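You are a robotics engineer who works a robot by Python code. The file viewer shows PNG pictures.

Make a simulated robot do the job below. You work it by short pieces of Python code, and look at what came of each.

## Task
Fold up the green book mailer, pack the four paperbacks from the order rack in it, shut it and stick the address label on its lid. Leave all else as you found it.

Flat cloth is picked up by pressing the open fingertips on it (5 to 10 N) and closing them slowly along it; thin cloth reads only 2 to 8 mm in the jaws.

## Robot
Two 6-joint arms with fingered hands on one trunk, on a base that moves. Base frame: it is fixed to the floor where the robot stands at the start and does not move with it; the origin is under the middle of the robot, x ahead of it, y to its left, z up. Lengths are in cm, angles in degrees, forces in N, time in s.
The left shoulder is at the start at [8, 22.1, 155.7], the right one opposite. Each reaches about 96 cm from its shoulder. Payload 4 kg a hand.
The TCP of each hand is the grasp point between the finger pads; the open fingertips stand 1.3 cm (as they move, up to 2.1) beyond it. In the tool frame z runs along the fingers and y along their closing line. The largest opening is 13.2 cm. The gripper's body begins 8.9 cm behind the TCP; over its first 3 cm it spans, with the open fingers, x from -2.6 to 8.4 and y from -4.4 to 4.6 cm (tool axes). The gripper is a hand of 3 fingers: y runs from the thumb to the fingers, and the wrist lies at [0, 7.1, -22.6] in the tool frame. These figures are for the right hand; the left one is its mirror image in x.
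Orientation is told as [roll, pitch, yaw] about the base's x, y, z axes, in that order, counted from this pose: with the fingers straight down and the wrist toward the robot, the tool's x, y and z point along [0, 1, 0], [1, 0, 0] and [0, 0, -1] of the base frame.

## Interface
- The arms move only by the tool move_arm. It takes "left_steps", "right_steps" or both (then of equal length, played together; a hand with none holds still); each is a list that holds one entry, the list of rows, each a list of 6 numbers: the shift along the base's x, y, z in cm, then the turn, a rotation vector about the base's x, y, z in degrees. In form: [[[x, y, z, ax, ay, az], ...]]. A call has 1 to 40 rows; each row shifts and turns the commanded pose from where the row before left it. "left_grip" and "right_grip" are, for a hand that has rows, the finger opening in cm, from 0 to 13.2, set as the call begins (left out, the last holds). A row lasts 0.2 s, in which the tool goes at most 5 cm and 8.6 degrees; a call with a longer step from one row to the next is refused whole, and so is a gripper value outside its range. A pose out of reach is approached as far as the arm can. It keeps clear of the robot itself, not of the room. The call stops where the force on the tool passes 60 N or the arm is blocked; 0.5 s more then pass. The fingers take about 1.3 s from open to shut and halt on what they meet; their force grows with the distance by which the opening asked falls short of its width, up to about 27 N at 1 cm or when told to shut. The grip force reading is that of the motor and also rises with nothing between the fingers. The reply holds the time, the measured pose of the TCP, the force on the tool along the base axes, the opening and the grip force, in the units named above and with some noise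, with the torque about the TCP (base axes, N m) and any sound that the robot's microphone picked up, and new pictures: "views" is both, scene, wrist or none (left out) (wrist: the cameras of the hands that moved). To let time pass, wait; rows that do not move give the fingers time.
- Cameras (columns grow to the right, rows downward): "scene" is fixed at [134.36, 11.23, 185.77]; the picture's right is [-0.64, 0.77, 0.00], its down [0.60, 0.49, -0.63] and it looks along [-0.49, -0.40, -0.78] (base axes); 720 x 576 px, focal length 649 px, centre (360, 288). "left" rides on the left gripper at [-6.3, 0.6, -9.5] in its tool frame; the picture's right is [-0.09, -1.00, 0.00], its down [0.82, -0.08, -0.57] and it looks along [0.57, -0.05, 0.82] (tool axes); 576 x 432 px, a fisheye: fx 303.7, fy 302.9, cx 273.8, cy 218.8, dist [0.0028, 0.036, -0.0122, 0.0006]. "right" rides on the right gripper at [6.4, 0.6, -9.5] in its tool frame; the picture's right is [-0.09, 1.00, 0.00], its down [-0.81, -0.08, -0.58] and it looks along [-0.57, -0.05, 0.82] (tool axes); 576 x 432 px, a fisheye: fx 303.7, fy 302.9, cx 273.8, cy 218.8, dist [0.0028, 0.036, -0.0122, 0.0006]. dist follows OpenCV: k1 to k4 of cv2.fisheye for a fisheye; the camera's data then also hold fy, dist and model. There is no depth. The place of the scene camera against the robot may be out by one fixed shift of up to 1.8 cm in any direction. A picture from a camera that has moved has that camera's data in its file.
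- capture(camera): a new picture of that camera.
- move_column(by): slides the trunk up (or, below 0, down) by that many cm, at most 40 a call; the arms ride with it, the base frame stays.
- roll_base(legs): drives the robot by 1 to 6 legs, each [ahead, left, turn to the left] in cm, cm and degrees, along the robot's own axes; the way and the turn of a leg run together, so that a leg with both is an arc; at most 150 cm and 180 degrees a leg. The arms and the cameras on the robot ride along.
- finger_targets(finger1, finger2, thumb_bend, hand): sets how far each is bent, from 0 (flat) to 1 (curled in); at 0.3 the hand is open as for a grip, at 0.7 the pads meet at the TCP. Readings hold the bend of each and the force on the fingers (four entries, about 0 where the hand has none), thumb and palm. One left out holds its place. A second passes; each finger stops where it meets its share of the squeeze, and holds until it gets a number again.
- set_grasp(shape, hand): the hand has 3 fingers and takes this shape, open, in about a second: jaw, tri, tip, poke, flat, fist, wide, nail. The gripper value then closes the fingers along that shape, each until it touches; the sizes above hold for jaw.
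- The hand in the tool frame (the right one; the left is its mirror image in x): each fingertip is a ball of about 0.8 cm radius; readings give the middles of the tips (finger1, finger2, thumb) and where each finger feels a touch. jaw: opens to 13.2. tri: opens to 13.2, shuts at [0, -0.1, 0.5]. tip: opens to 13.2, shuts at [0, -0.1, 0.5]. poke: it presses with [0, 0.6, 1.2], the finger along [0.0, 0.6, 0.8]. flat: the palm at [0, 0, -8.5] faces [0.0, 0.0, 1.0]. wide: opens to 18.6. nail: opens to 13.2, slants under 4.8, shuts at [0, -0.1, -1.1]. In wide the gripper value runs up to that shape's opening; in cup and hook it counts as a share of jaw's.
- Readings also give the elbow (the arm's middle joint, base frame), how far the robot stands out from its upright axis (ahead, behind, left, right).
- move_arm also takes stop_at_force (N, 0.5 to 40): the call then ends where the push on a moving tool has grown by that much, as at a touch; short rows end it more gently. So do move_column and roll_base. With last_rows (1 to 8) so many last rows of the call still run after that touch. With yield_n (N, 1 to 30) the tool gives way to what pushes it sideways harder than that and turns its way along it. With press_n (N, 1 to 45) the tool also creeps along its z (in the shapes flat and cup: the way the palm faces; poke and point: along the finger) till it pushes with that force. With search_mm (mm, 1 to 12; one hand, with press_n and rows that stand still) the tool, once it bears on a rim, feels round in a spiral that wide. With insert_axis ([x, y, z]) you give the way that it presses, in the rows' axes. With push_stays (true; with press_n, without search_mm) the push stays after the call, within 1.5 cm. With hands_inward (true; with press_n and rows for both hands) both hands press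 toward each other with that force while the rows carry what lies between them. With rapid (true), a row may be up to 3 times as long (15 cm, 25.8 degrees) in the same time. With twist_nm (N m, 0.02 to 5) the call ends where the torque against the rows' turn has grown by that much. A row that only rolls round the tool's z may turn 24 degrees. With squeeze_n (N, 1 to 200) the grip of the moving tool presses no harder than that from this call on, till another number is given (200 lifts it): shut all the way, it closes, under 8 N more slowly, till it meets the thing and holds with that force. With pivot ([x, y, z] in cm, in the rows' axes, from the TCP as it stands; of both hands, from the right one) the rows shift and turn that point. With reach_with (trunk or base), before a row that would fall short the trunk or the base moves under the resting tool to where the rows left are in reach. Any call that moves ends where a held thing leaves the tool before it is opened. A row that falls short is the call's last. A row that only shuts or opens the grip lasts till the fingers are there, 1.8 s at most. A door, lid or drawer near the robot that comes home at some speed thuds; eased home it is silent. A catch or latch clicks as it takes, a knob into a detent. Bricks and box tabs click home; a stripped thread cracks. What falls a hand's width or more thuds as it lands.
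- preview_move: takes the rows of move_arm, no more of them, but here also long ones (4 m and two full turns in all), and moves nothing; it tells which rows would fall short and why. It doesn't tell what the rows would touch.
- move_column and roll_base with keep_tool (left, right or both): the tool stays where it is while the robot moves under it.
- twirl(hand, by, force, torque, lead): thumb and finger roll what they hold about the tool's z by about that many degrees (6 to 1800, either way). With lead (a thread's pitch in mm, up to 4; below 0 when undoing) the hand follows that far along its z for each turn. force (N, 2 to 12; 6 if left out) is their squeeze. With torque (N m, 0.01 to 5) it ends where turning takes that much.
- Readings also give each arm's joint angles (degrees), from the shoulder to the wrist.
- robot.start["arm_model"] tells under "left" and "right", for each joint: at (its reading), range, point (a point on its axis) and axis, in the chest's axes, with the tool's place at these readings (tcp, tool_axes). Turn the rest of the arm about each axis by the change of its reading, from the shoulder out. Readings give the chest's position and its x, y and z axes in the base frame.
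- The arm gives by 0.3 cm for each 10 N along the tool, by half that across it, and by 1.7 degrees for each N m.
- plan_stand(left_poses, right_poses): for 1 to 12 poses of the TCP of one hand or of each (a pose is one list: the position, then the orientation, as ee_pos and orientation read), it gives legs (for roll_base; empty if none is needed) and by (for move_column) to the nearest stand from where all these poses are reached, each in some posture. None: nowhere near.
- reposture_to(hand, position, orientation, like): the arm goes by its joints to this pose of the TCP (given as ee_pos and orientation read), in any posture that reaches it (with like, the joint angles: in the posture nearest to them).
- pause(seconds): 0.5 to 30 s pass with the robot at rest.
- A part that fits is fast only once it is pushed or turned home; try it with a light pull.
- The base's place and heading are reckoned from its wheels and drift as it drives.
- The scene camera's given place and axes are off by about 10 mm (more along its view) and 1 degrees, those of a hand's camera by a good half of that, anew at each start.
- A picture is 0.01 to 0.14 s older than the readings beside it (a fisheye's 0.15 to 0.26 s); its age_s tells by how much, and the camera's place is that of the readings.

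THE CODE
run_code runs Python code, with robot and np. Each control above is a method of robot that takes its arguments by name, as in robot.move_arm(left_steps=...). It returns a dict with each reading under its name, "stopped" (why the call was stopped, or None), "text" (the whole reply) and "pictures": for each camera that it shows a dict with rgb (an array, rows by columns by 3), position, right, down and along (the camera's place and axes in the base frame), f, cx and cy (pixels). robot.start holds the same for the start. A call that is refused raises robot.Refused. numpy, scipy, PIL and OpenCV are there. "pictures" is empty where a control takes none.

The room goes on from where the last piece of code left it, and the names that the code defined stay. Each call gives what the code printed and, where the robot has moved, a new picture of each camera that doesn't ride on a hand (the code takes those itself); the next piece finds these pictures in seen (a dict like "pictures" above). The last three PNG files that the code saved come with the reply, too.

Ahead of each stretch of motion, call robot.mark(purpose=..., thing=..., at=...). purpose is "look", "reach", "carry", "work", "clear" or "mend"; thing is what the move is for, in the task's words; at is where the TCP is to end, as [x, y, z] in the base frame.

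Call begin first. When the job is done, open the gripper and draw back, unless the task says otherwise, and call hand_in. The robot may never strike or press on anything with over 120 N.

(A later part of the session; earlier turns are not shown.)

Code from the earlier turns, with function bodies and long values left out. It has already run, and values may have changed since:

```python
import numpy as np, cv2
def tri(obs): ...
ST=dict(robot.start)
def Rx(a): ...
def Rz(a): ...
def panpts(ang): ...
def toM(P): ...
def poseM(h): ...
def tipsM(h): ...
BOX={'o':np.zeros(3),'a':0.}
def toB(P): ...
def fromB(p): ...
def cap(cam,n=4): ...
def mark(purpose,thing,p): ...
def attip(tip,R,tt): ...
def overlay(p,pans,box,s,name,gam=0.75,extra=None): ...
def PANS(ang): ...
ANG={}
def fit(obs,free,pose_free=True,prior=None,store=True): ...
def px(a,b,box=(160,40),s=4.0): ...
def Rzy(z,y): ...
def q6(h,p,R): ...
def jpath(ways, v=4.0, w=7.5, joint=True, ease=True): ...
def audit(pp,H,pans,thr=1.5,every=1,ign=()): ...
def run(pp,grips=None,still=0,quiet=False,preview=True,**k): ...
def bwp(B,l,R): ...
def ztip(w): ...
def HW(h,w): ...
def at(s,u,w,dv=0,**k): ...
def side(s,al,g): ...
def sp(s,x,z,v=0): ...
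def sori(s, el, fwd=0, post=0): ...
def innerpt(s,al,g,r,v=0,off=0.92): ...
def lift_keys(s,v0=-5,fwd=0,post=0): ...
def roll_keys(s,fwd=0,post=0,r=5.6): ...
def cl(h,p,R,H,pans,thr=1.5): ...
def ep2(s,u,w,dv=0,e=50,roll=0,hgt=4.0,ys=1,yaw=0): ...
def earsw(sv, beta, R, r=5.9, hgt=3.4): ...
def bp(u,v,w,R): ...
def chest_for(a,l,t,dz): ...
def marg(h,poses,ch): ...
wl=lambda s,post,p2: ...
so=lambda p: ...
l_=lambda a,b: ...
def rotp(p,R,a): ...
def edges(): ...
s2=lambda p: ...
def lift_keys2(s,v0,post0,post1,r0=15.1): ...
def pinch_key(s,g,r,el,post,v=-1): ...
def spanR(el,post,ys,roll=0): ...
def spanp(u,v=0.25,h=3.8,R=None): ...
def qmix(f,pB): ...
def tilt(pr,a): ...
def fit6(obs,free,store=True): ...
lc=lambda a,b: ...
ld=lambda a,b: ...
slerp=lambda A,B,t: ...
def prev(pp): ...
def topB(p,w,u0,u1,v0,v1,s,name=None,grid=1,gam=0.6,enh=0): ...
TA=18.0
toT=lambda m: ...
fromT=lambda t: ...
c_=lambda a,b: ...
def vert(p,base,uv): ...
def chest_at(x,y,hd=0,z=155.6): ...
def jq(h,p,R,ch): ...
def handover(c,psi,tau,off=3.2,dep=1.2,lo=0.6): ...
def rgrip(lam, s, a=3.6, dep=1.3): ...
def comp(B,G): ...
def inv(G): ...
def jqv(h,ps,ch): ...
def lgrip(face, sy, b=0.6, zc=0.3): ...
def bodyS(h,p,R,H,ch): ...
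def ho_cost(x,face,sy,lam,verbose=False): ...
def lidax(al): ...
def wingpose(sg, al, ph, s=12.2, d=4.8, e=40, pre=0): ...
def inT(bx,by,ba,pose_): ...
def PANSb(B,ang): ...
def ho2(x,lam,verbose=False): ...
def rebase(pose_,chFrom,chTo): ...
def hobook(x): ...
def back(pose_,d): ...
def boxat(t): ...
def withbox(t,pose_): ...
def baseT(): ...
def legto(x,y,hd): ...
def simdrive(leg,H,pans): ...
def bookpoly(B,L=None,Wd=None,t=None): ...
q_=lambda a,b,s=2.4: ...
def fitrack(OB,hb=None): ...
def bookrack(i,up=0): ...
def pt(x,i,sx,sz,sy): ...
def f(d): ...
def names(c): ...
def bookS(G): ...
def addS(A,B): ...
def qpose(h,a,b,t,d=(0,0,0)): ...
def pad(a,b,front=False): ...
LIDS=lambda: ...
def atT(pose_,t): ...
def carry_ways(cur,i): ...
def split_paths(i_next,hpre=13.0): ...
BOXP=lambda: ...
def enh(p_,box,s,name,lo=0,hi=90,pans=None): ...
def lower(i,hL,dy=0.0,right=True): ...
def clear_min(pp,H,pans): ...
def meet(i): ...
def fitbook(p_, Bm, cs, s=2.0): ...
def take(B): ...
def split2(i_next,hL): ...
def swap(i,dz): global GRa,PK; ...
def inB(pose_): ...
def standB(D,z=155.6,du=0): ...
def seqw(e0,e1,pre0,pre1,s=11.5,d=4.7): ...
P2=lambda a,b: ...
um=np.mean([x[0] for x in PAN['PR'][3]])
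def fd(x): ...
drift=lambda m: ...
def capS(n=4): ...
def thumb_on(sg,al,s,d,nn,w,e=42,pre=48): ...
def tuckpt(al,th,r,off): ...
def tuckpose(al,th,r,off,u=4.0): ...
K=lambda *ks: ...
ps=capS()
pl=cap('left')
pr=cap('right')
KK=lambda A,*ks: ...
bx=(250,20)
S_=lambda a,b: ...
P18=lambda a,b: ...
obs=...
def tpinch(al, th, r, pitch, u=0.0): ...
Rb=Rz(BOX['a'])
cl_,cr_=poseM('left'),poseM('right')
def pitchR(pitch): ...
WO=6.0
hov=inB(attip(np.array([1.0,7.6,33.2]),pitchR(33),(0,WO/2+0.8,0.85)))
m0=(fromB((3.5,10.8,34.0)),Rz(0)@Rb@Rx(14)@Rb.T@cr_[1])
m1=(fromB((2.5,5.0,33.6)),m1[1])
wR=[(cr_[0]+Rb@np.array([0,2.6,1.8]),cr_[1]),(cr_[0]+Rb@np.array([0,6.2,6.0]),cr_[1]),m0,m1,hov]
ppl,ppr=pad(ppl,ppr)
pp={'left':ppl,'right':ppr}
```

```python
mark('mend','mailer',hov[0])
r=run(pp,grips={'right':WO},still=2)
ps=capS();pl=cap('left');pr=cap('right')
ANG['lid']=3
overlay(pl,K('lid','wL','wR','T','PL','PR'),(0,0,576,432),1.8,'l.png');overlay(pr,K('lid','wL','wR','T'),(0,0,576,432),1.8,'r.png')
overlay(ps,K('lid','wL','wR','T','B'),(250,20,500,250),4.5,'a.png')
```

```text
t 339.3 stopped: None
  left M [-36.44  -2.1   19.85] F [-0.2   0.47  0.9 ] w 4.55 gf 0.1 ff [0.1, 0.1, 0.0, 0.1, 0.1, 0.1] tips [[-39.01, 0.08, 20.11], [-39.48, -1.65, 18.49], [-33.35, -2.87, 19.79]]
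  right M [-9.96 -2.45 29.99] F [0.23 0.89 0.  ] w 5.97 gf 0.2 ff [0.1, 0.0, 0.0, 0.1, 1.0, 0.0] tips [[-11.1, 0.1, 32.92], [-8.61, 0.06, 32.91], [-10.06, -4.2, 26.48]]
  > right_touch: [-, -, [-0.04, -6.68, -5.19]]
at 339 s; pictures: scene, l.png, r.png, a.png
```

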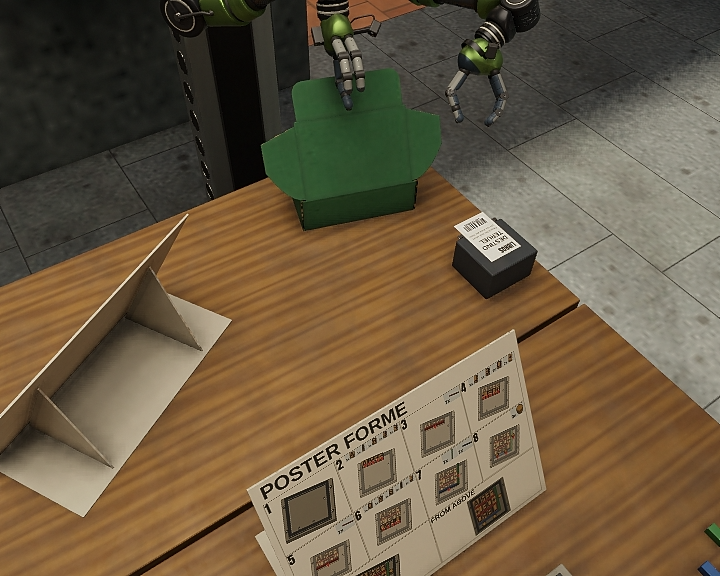

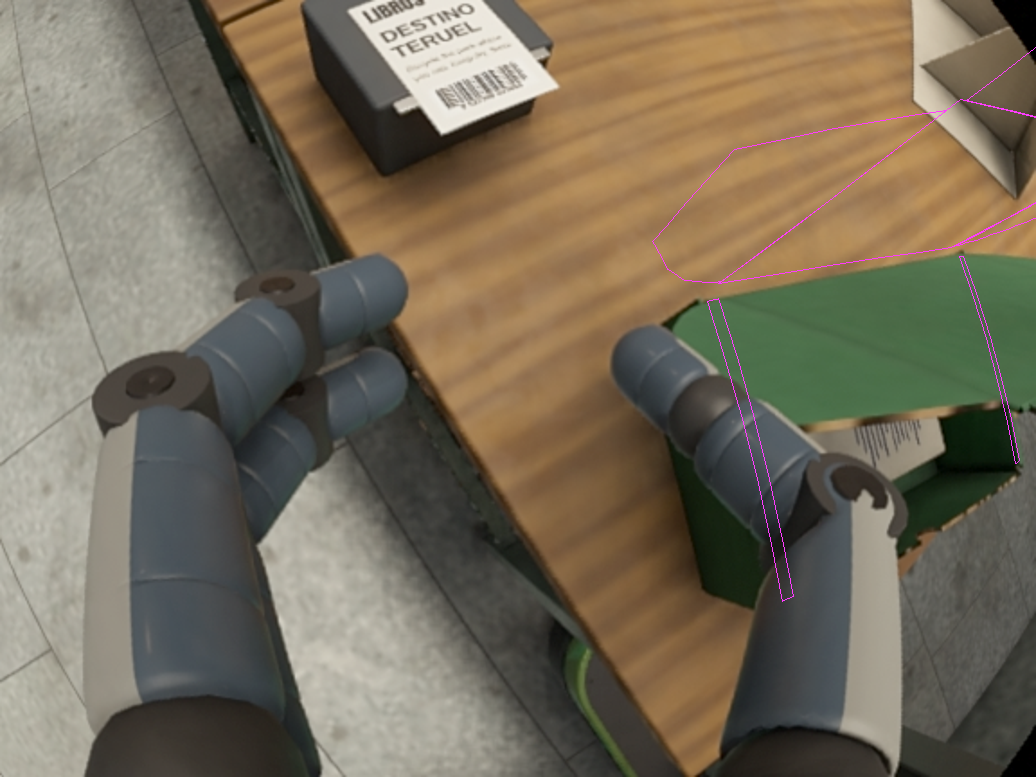

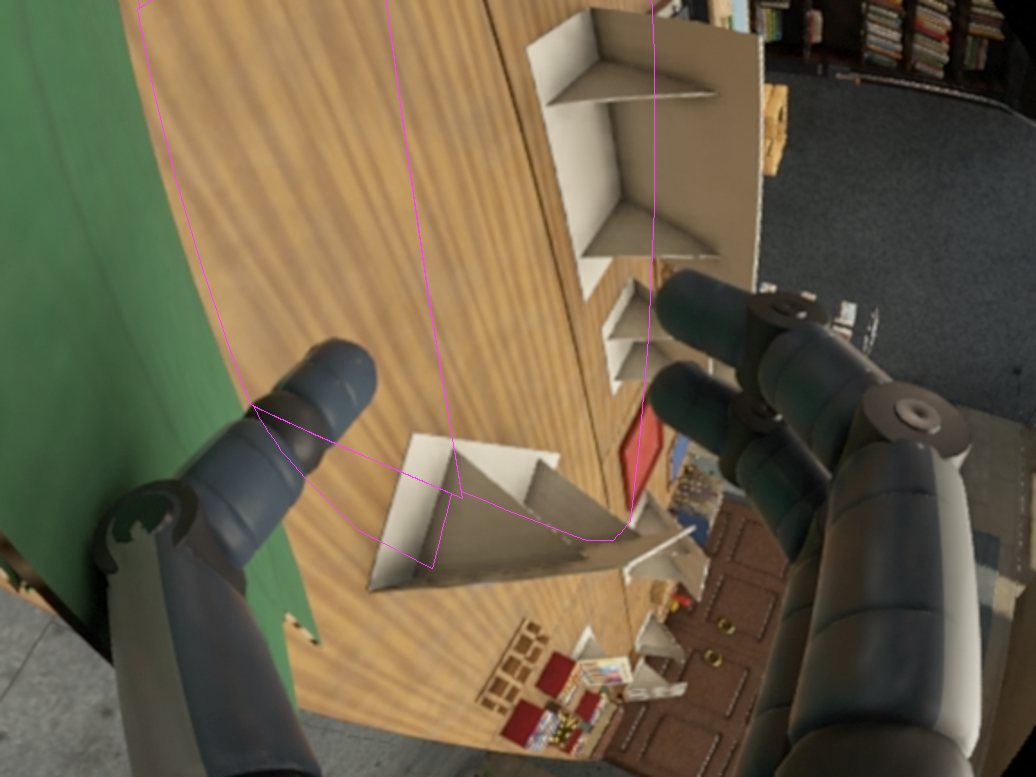

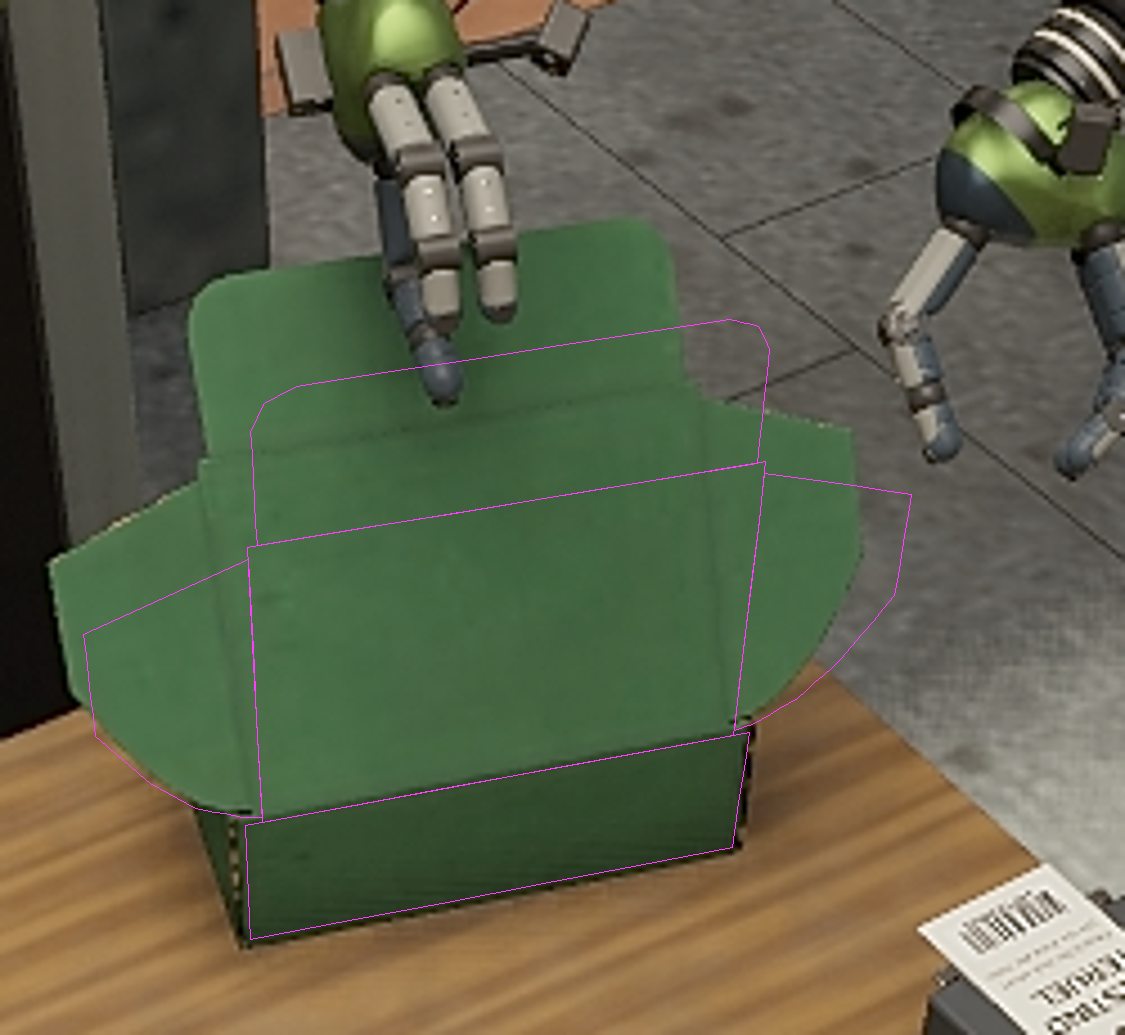

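```python
obs=[(ps,'base',(12.6,8.1),S_(243,947)),(ps,'base',(-12.5,8.1),S_(741,849)),(ps,'wR',(18.4,28.6),S_(50,563)),(ps,'wL',(-18.4,28.6),S_(851,430)),
(ps,'wR',(11.3,31.1),S_(198,483)),(ps,'wR',(18.4,22.9),S_(71,697)),(ps,'wL',(-18.4,22.9),S_(862,556)),(ps,'T',(9.0,39.15),S_(232,273)),(ps,'T',(-9.0,39.15),S_(635,218)),(ps,'lid',(-11.3,31.7),S_(688,381)),(ps,'lid',(11.3,31.7),S_(203,460)),
(pr,'wR',(18.4,28.6),P18(318,642)),(pl,'wL',(-11.3,31.1),P18(1005,405))]
ANG['lid']=35
fit(obs,['lid','T']);print(BOX,toT(BOX['o']),BOX['a']-TA,ANG)
overlay(ps,K('lid','wL','wR','T','B'),(250,20,500,250),4.0,'a.png')
print([toB(x).round(2).tolist() for x in tipsM('right')],toB(poseM('right')[0]+poseM('right')[1]@np.array([0,-6.68,-5.19])),panpts(ANG)['T'].round(1))
```

```text
box [-11.02  -7.53  -0.75] {'lid': (35.9, 0.8), 'T': (-7.8, 5.5)} res [1.9 1.9 1.2 0.8 1.6 1.9 0.8 2.1 0.7 1.3 1.3 1.3 3.5]
{'o': array([-11.02,  -7.53,   0.03]), 'a': -0.7460715478632687} [22.46 16.12  0.03] -18.74607154786327 {'B': 85.71131257065765, 'lid': 35.883669153958415, 'F': 87, 'wR': 0, 'eFR': 90, 'eBR': 90, 'eBL': 90, 'eFL': 90, 'SL': 89, 'PL': 88, 'IL': 92, 'SR': 89, 'PR': 90, 'IR': 90, 'wL': 0, 'T': -7.771318822885728}
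[[-0.18, 7.62, 32.89], [2.31, 7.62, 32.88], [0.91, 3.34, 26.45]] [ 0.93 -2.93 27.29] [[-10.9   0.4  21.4]
 [ 10.9   0.4  21.4]
 [ 10.9  -1.9  26.6]
 [ 10.3  -2.4  27.7]
 [  9.   -2.6  28.2]
 [ -9.   -2.6  28.2]
 [-10.3  -2.4  27.7]
 [-10.9  -1.9  26.6]]
at 339 s; pictures: a.png
```

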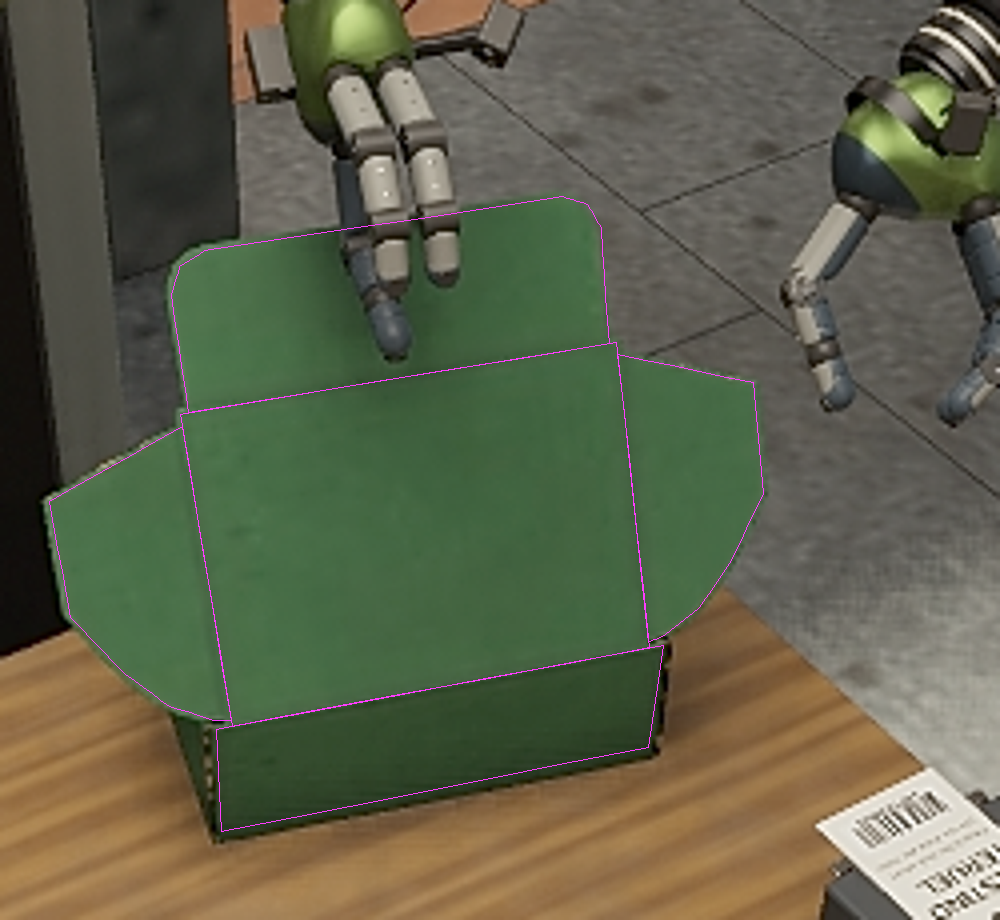

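```python
TT=(0,-WO/2-0.85,ztip(WO)-0.1)
ways=[inB(attip(np.array([0.8,0.6,28.4]),pitchR(27),TT)),inB(attip(np.array([0.6,-1.9,30.1]),pitchR(21),TT))]
pp=jpath({'right':ways},v=1.3,w=3);print(len(pp['right']),[q6('right',*x).round() for x in ways],prev(pp))
mark('mend','mailer',ways[-1][0])
r=run(pp,still=3)
ps=capS();pl=cap('left');pr=cap('right')
ANG['lid']=23;ANG['T']=0
overlay(pl,K('lid','wL','wR','T','PL','PR'),(0,0,576,432),1.8,'l.png');overlay(pr,K('lid','wL','wR','T'),(0,0,576,432),1.8,'r.png')
overlay(ps,K('lid','wL','wR','T','B'),(250,20,500,250),4.5,'a.png')
```

```text
7 [array([ -42.,    7.,  116.,  -21., -110.,   49.]), array([ -48.,    4.,  120.,  -28., -109.,   52.])] every row is in reach
t 341.6 stopped: None
  left M [-36.39  -2.09  19.85] F [0.15 0.84 0.8 ] w 4.55 gf 0.2 ff [0.1, 0.0, 0.0, 0.0, 0.0, 0.1] tips [[-38.96, 0.1, 20.11], [-39.44, -1.63, 18.48], [-33.31, -2.87, 19.79]]
  right M [-10.51  -8.72  33.91] F [1.21 0.36 0.7 ] w 5.92 gf 0.0 ff [0.0, 0.0, 0.0, 0.0, 1.9, 0.1] tips [[-11.7, -6.88, 37.31], [-9.21, -6.91, 37.32], [-10.56, -9.67, 30.1]]
  > right_touch: [-, -, [0.01, -4.76, 0.81]]
at 342 s; pictures: scene, l.png, r.png, a.png
```

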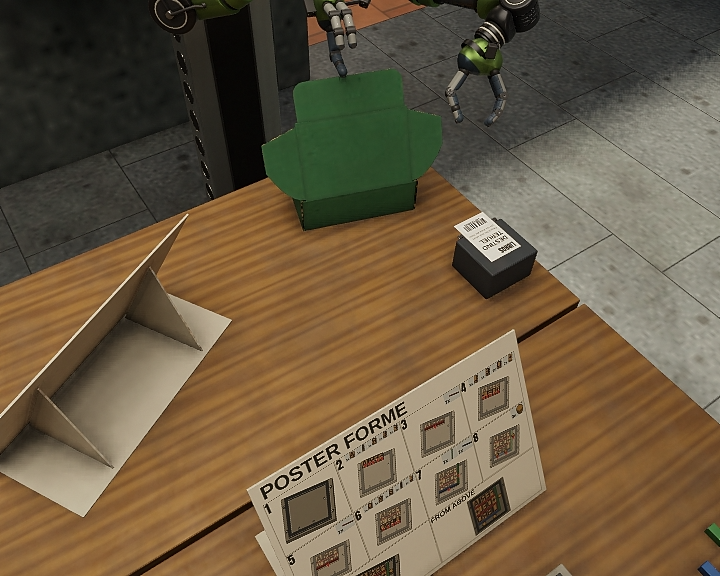

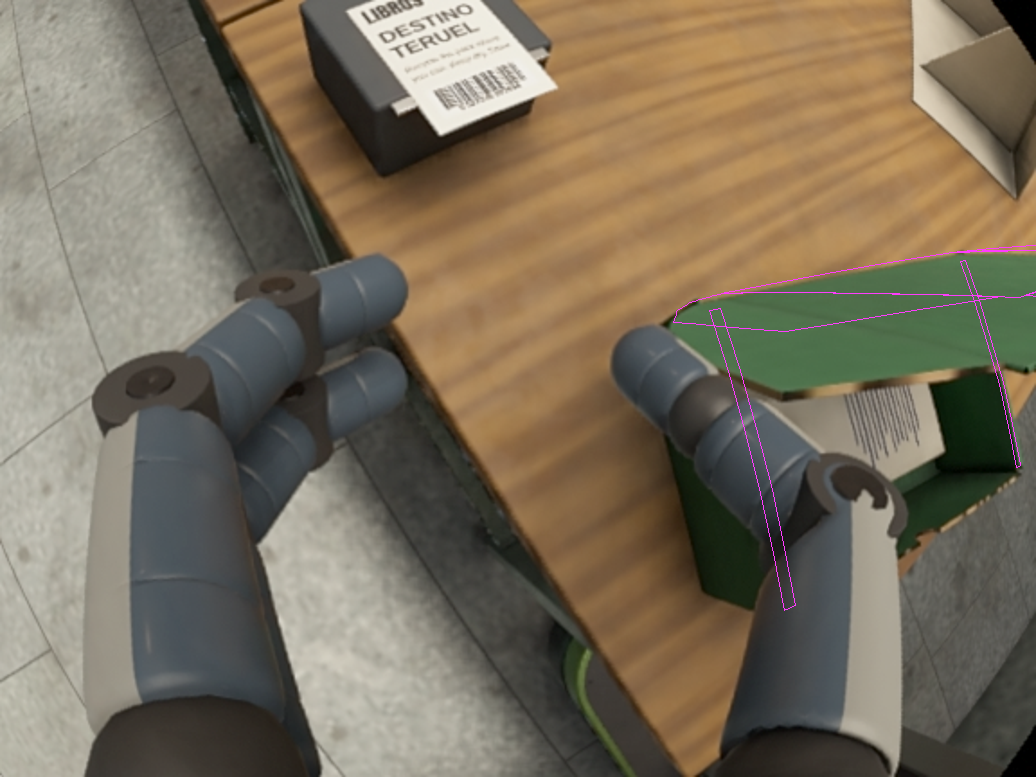

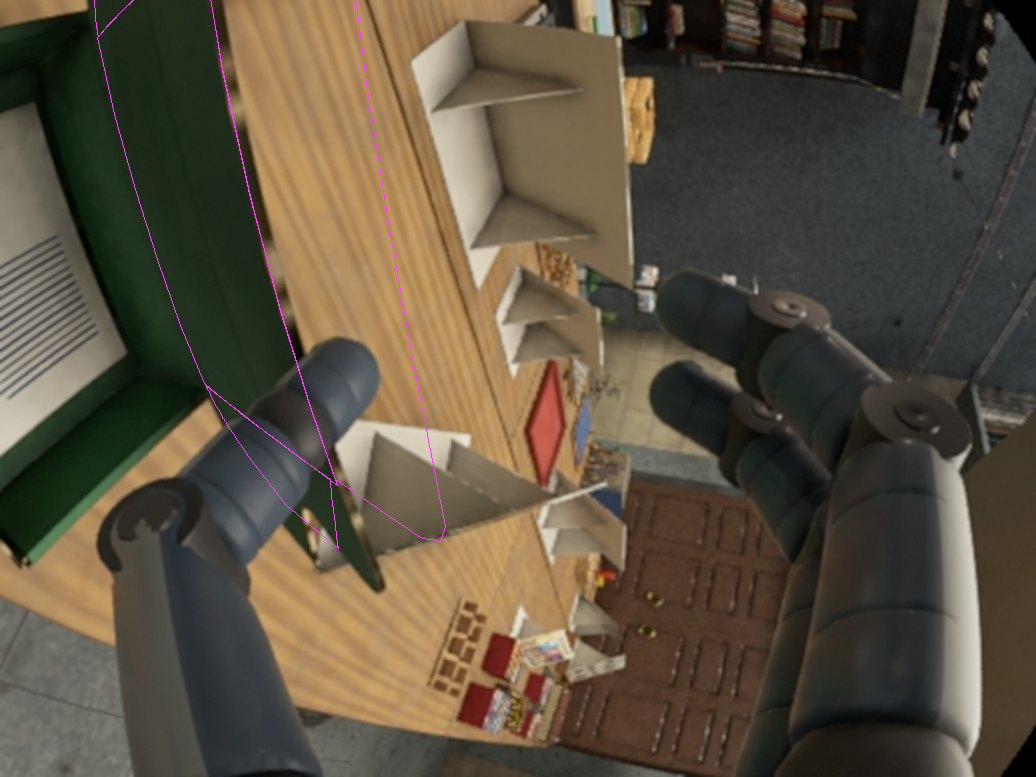

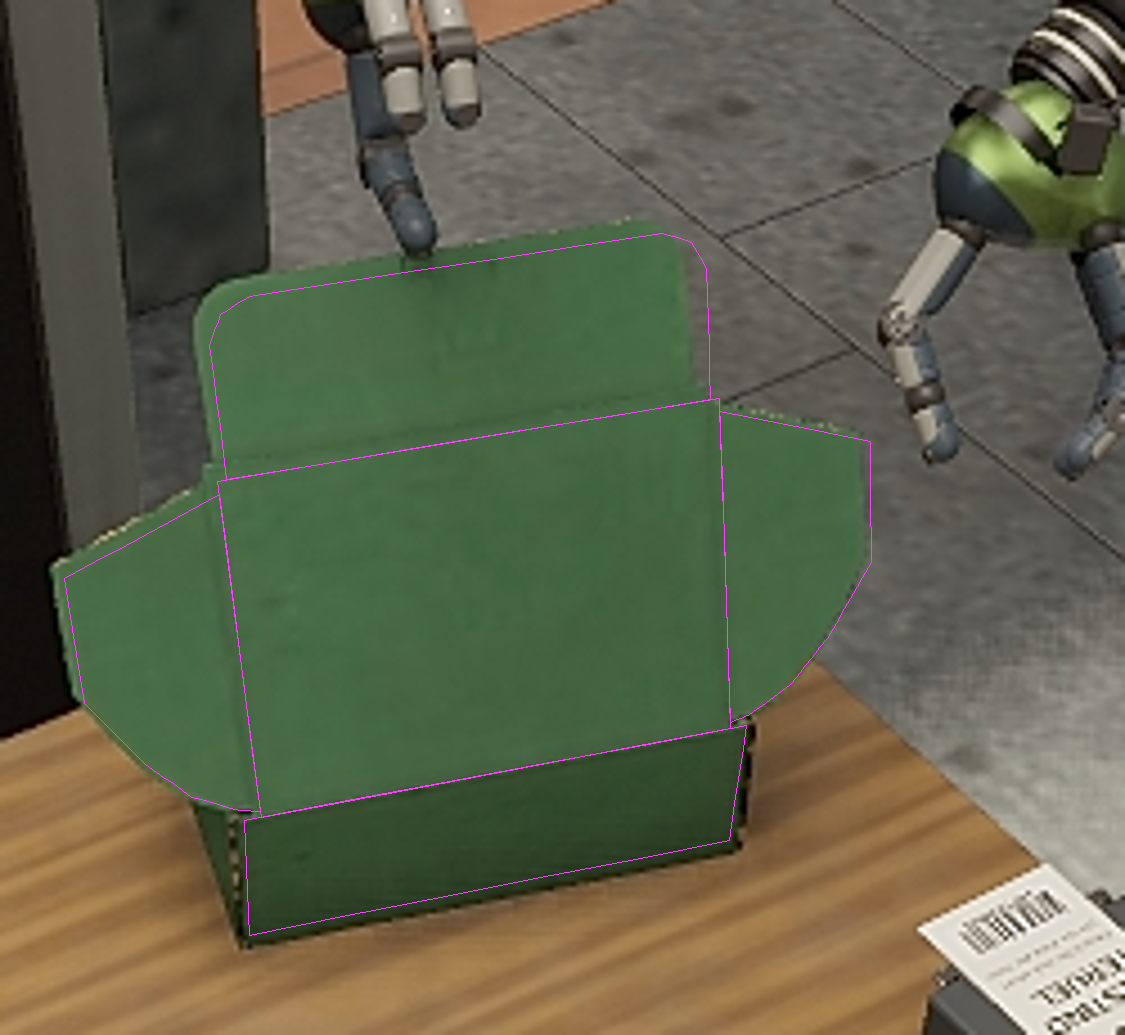

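```python
cr_=poseM('right');Rb=Rz(BOX['a'])
pp={'right':[(cr_[0]+Rb@np.array(d),cr_[1]) for d in((0,-0.2,0.5),(0,-0.4,1.0))]}
r=run(pp,still=3)
ps=capS();pl=cap('left');pr=cap('right')
overlay(pl,K('lid','wL','wR','T','PL','PR'),(0,0,576,432),1.8,'l.png');overlay(pr,K('lid','wL','wR','T'),(0,0,576,432),1.8,'r.png')
overlay(ps,K('lid','wL','wR','T','B'),(250,20,500,250),4.5,'a.png')
```

```text
t 342.7 stopped: None
  left M [-36.4   -2.08  19.84] F [-0.39  0.21 -1.1 ] w 4.55 gf 0.0 ff [0.0, 0.0, 0.0, 0.0, 0.1, 0.0] tips [[-38.96, 0.11, 20.1], [-39.44, -1.62, 18.47], [-33.32, -2.87, 19.78]]
  right M [-10.46  -9.19  34.91] F [-0.47 -0.2  -0.9 ] w 6.04 gf 0.1 ff [0.0, 0.0, 0.1, 0.0, 0.0, 0.0] tips [[-11.65, -7.35, 38.32], [-9.16, -7.38, 38.33], [-10.54, -10.28, 31.05]]
at 343 s; pictures: scene, l.png, r.png, a.png
```

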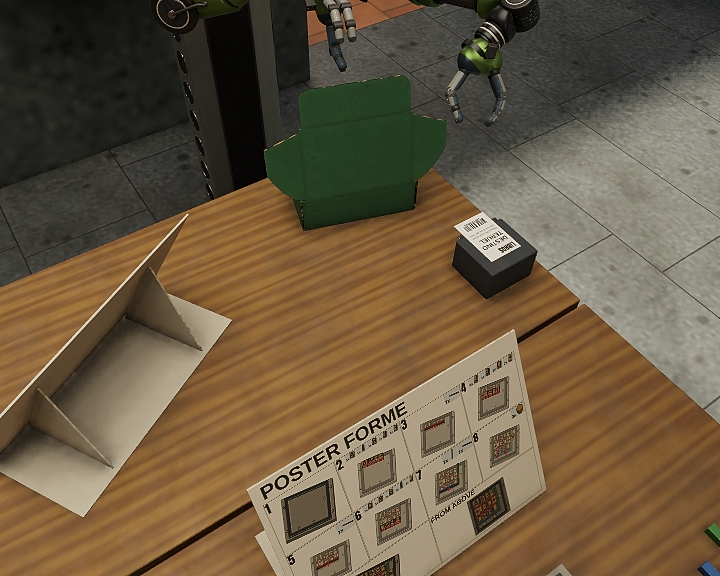

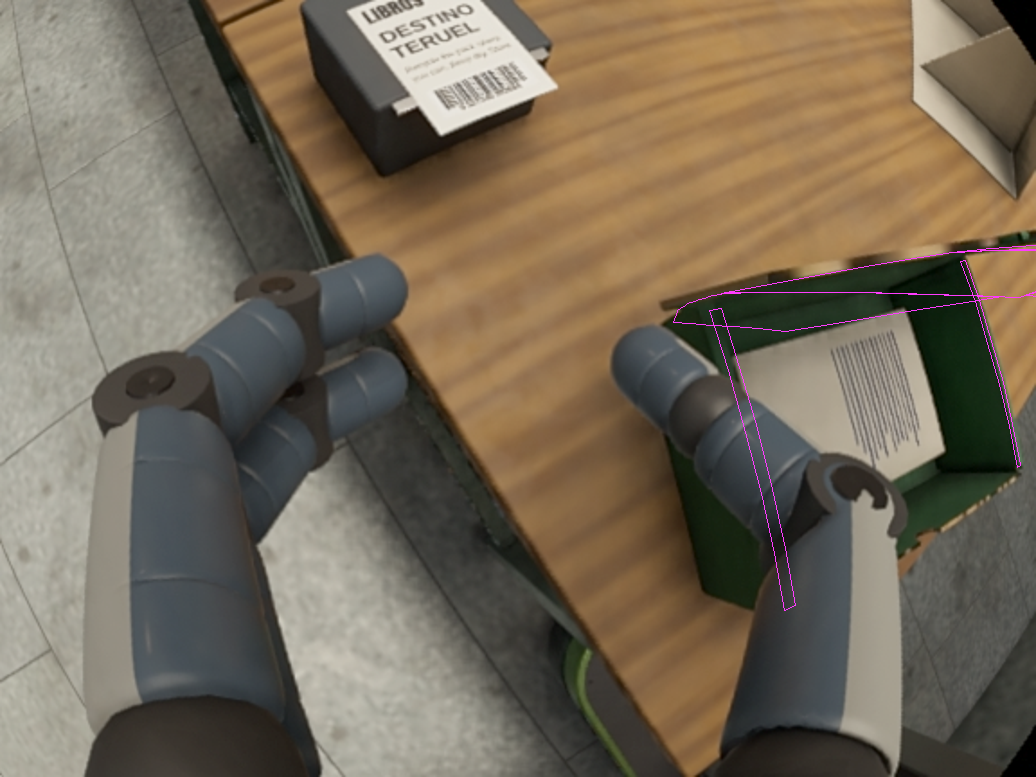

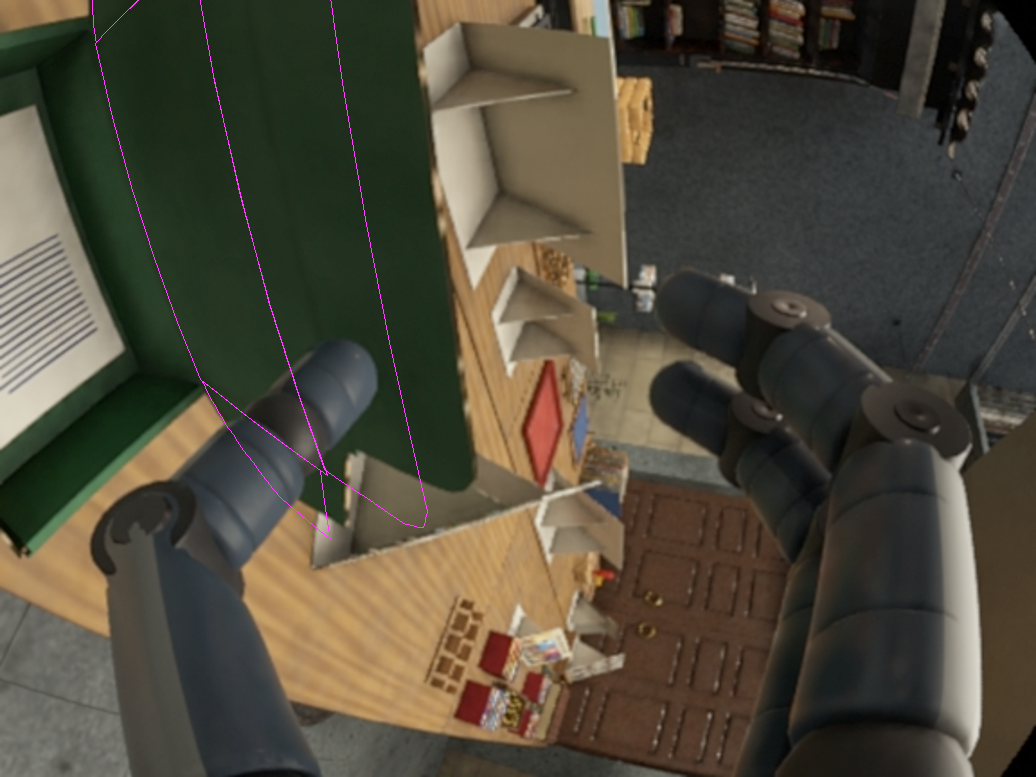

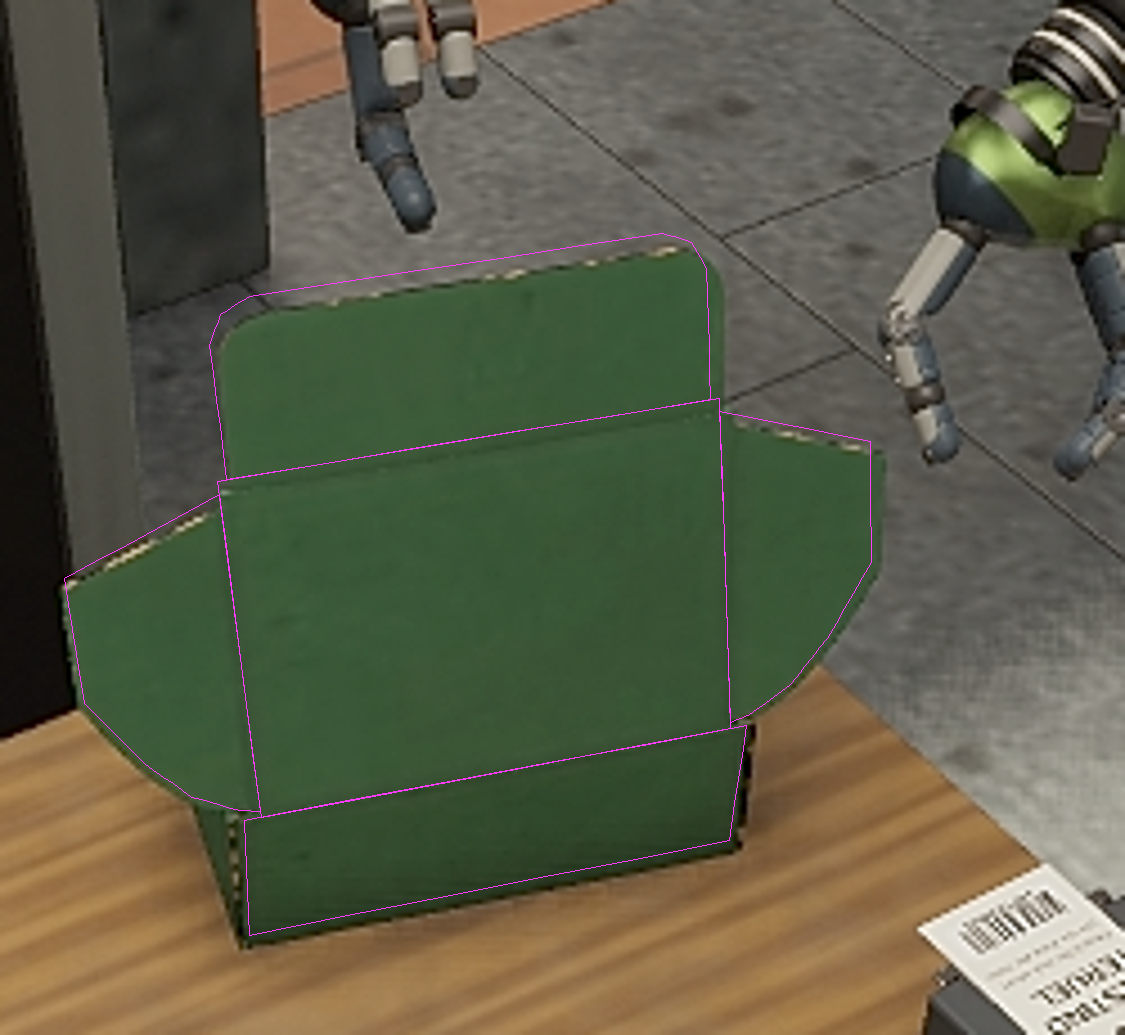

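```python
obs=[(ps,'base',(12.6,8.1),S_(243,947)),(ps,'base',(-12.5,8.1),S_(741,849)),(ps,'wR',(18.4,28.6),S_(63,588)),(ps,'wL',(-18.4,28.6),S_(886,455)),
(ps,'wR',(11.3,31.1),S_(215,513)),(ps,'wR',(18.4,22.9),S_(80,708)),(ps,'wL',(-18.4,22.9),S_(881,576)),(ps,'T',(9.0,39.15),S_(262,313)),(ps,'T',(-9.0,39.15),S_(680,245)),(ps,'lid',(-11.3,31.7),S_(725,410)),(ps,'lid',(11.3,31.7),S_(222,492)),
(pr,'wR',(18.4,28.6),P18(347,525)),(pr,'wR',(11.3,31.1),P18(358,452)),(pr,'PR',(um,-7.8),P18(22,548)),(pr,'T',(10.3,38.6),P18(468,488)),
(pl,'wL',(-18.4,28.6),P18(770,276)),(pl,'wL',(-18.4,22.9),P18(662,304)),(pl,'PR',(um,-7.8),P18(1018,468))]
ANG['lid']=18
fit(obs,['lid','T']);print(BOX,ANG['lid'],ANG['T'])
for nm,o_ in(('wR corner',[(ps,*S_(63,588)),(pr,*P18(347,525))]),('wL corner',[(ps,*S_(886,455)),(pl,*P18(770,276))]),('wR root',[(ps,*S_(215,513)),(pr,*P18(358,452))]),('wL low',[(ps,*S_(881,576)),(pl,*P18(662,304))])):
    X,e=tri(o_);b_=toB(toM(X));print(nm,b_.round(2),np.round(e,2),'rho',np.hypot(b_[1]-8.6,b_[2]-7.98).round(2))
overlay(pr,K('lid','wL','wR','T'),(0,0,576,432),1.8,'r.png');overlay(pl,K('lid','wL','wR','T','PL','PR'),(300,100,576,350),3.5,'l.png')
print(panpts(ANG)['T'].round(1)[[1,4]],[toB(x).round(2).tolist() for x in tipsM('right')])
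```

```text
box [-11.09  -7.46  -1.07] {'lid': (17.0, 0.8), 'T': (-1.1, 2.4)} res [2.  1.5 1.5 0.5 2.9 1.7 1.2 0.6 1.6 2.1 1.  0.7 5.2 2.6 1.7 0.9 1.8 0.6]
{'o': array([-11.09,  -7.46,   0.03]), 'a': -1.0676166310268609} 17.016345266821205 -1.0849274113245344
wR corner [18.58  5.91 20.36] [0.15 0.15] rho 12.67
wL corner [-18.5    5.81  20.18] [0.01 0.01] rho 12.51
wR root [11.93  5.97 23.04] [0.08 0.08] rho 15.29
wL low [-18.53   6.99  14.34] [0.04 0.04] rho 6.56
[[10.9  5.1 23.3]
 [ 9.   3.6 30.6]] [[-0.56, 0.1, 38.29], [1.93, 0.11, 38.3], [0.61, -2.82, 31.02]]
at 343 s; pictures: r.png, l.png
```

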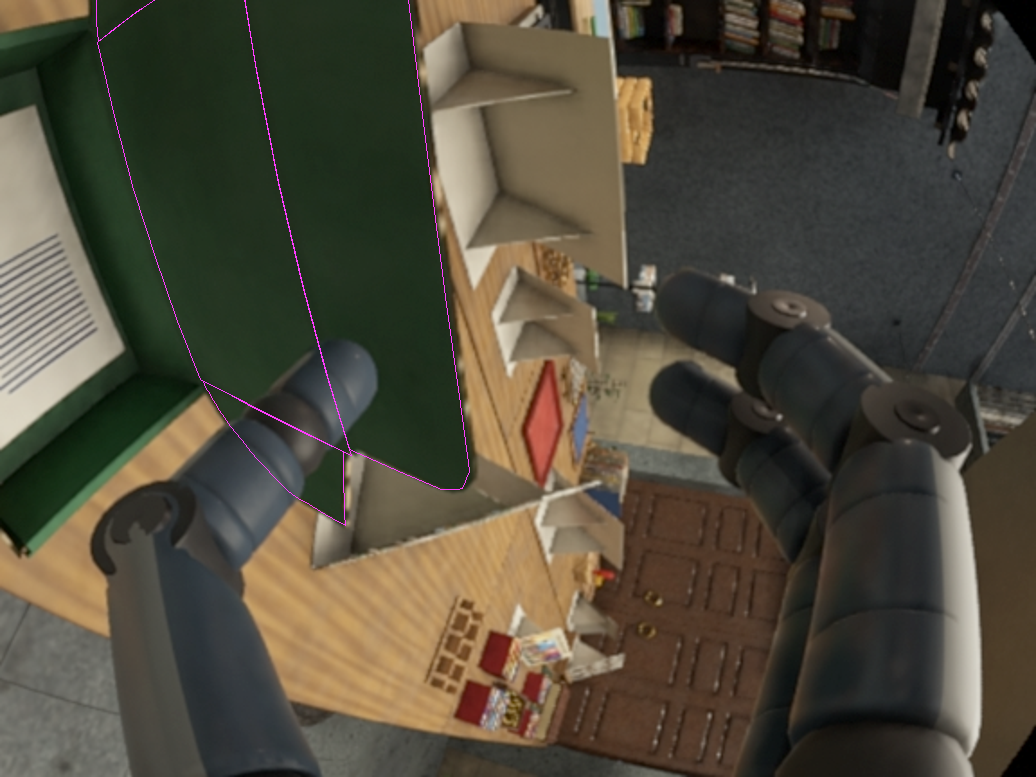

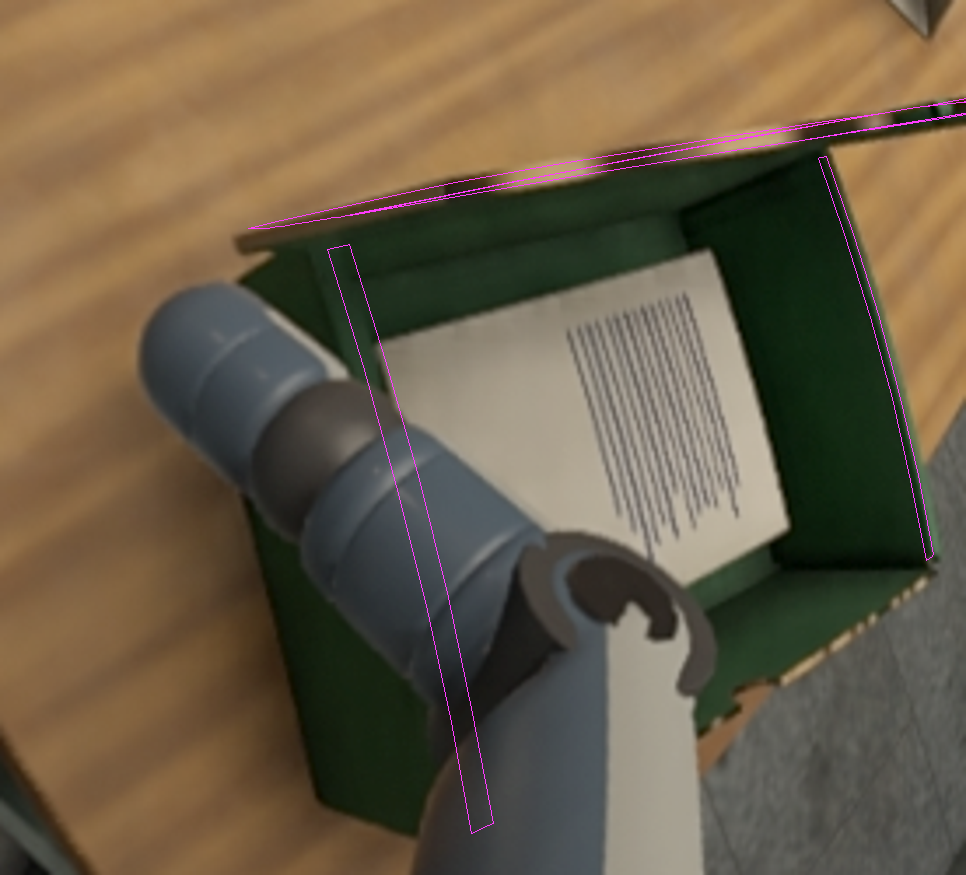

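```python
AL=77.3
tg=tpinch(AL,0,4.9,35);cr_=poseM('right');print(q6('right',*tg).round())
mid=(cr_[0]+(tg[0]-cr_[0])*0.5+Rz(BOX['a'])@np.array([0,-0.3,-0.3]),slerp(cr_[1],tg[1],0.4))
pp=jpath({'right':[mid,tg]},v=1.8,w=4)
audit(pp,{'left':HW('left',4.5),'right':HW('right',WO)},K('lid','T'),1.5);print(prev(pp))
mark('reach','mailer',tg[0])
r=run(pp,quiet=True);print(r['stopped'],ST['right_finger forces'])
if max(ST['right_finger forces'])<0.8:
    pp={'right':[tpinch(AL,t,4.9,35) for t in(0,0,0,4,9,13)]}
    r=run(pp,grips={'right':0},squeeze_n=200,still=3)
ps=capS();pl=cap('left');pr=cap('right')
A2={**ANG,'T':13}
overlay(pl,KK(A2,'lid','wL','T'),(300,100,576,350),3.2,'l.png');overlay(pr,KK(A2,'lid','wR','T'),(0,0,576,432),1.8,'r.png')
overlay(ps,KK(A2,'lid','wL','wR','T','B'),(250,20,500,250),4.5,'a.png')
```

```text
[ -38.   11.  109.  -13. -110.   48.]
right 6 rows ok True qmin [ -48.    5.  109.  -27. -110.   48.] qmax [ -38.   11.  120.  -13. -109.   51.]
  3  R{'T': 1.5}
  4  R{'T': 1.4}
every row is in reach
None [0.0, 0.1, 0.0, 0.1, 0.0, 0.0]
t 346.8 stopped: None
  left M [-36.4   -2.07  19.84] F [0.03 1.   0.  ] w 4.55 gf 0.0 ff [0.0, 0.0, 0.0, 0.0, 0.1, 0.0] tips [[-38.97, 0.11, 20.1], [-39.45, -1.62, 18.48], [-33.32, -2.85, 19.78]]
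  right M [-11.07  -4.94  28.18] F [-0.43  0.43  0.7 ] w 0.23 gf 9.1 ff [1.1, 0.9, 0.0, 0.0, 1.6, 0.0] tips [[-12.28, -3.93, 28.6], [-9.84, -3.87, 28.64], [-11.07, -5.39, 26.95]]
  > right_touch: [[1.1, 0.38, 0.19], [-1.2, 0.45, 0.14], [-0.01, -0.66, 0.9]]
at 347 s; pictures: scene, l.png, r.png, a.png
```

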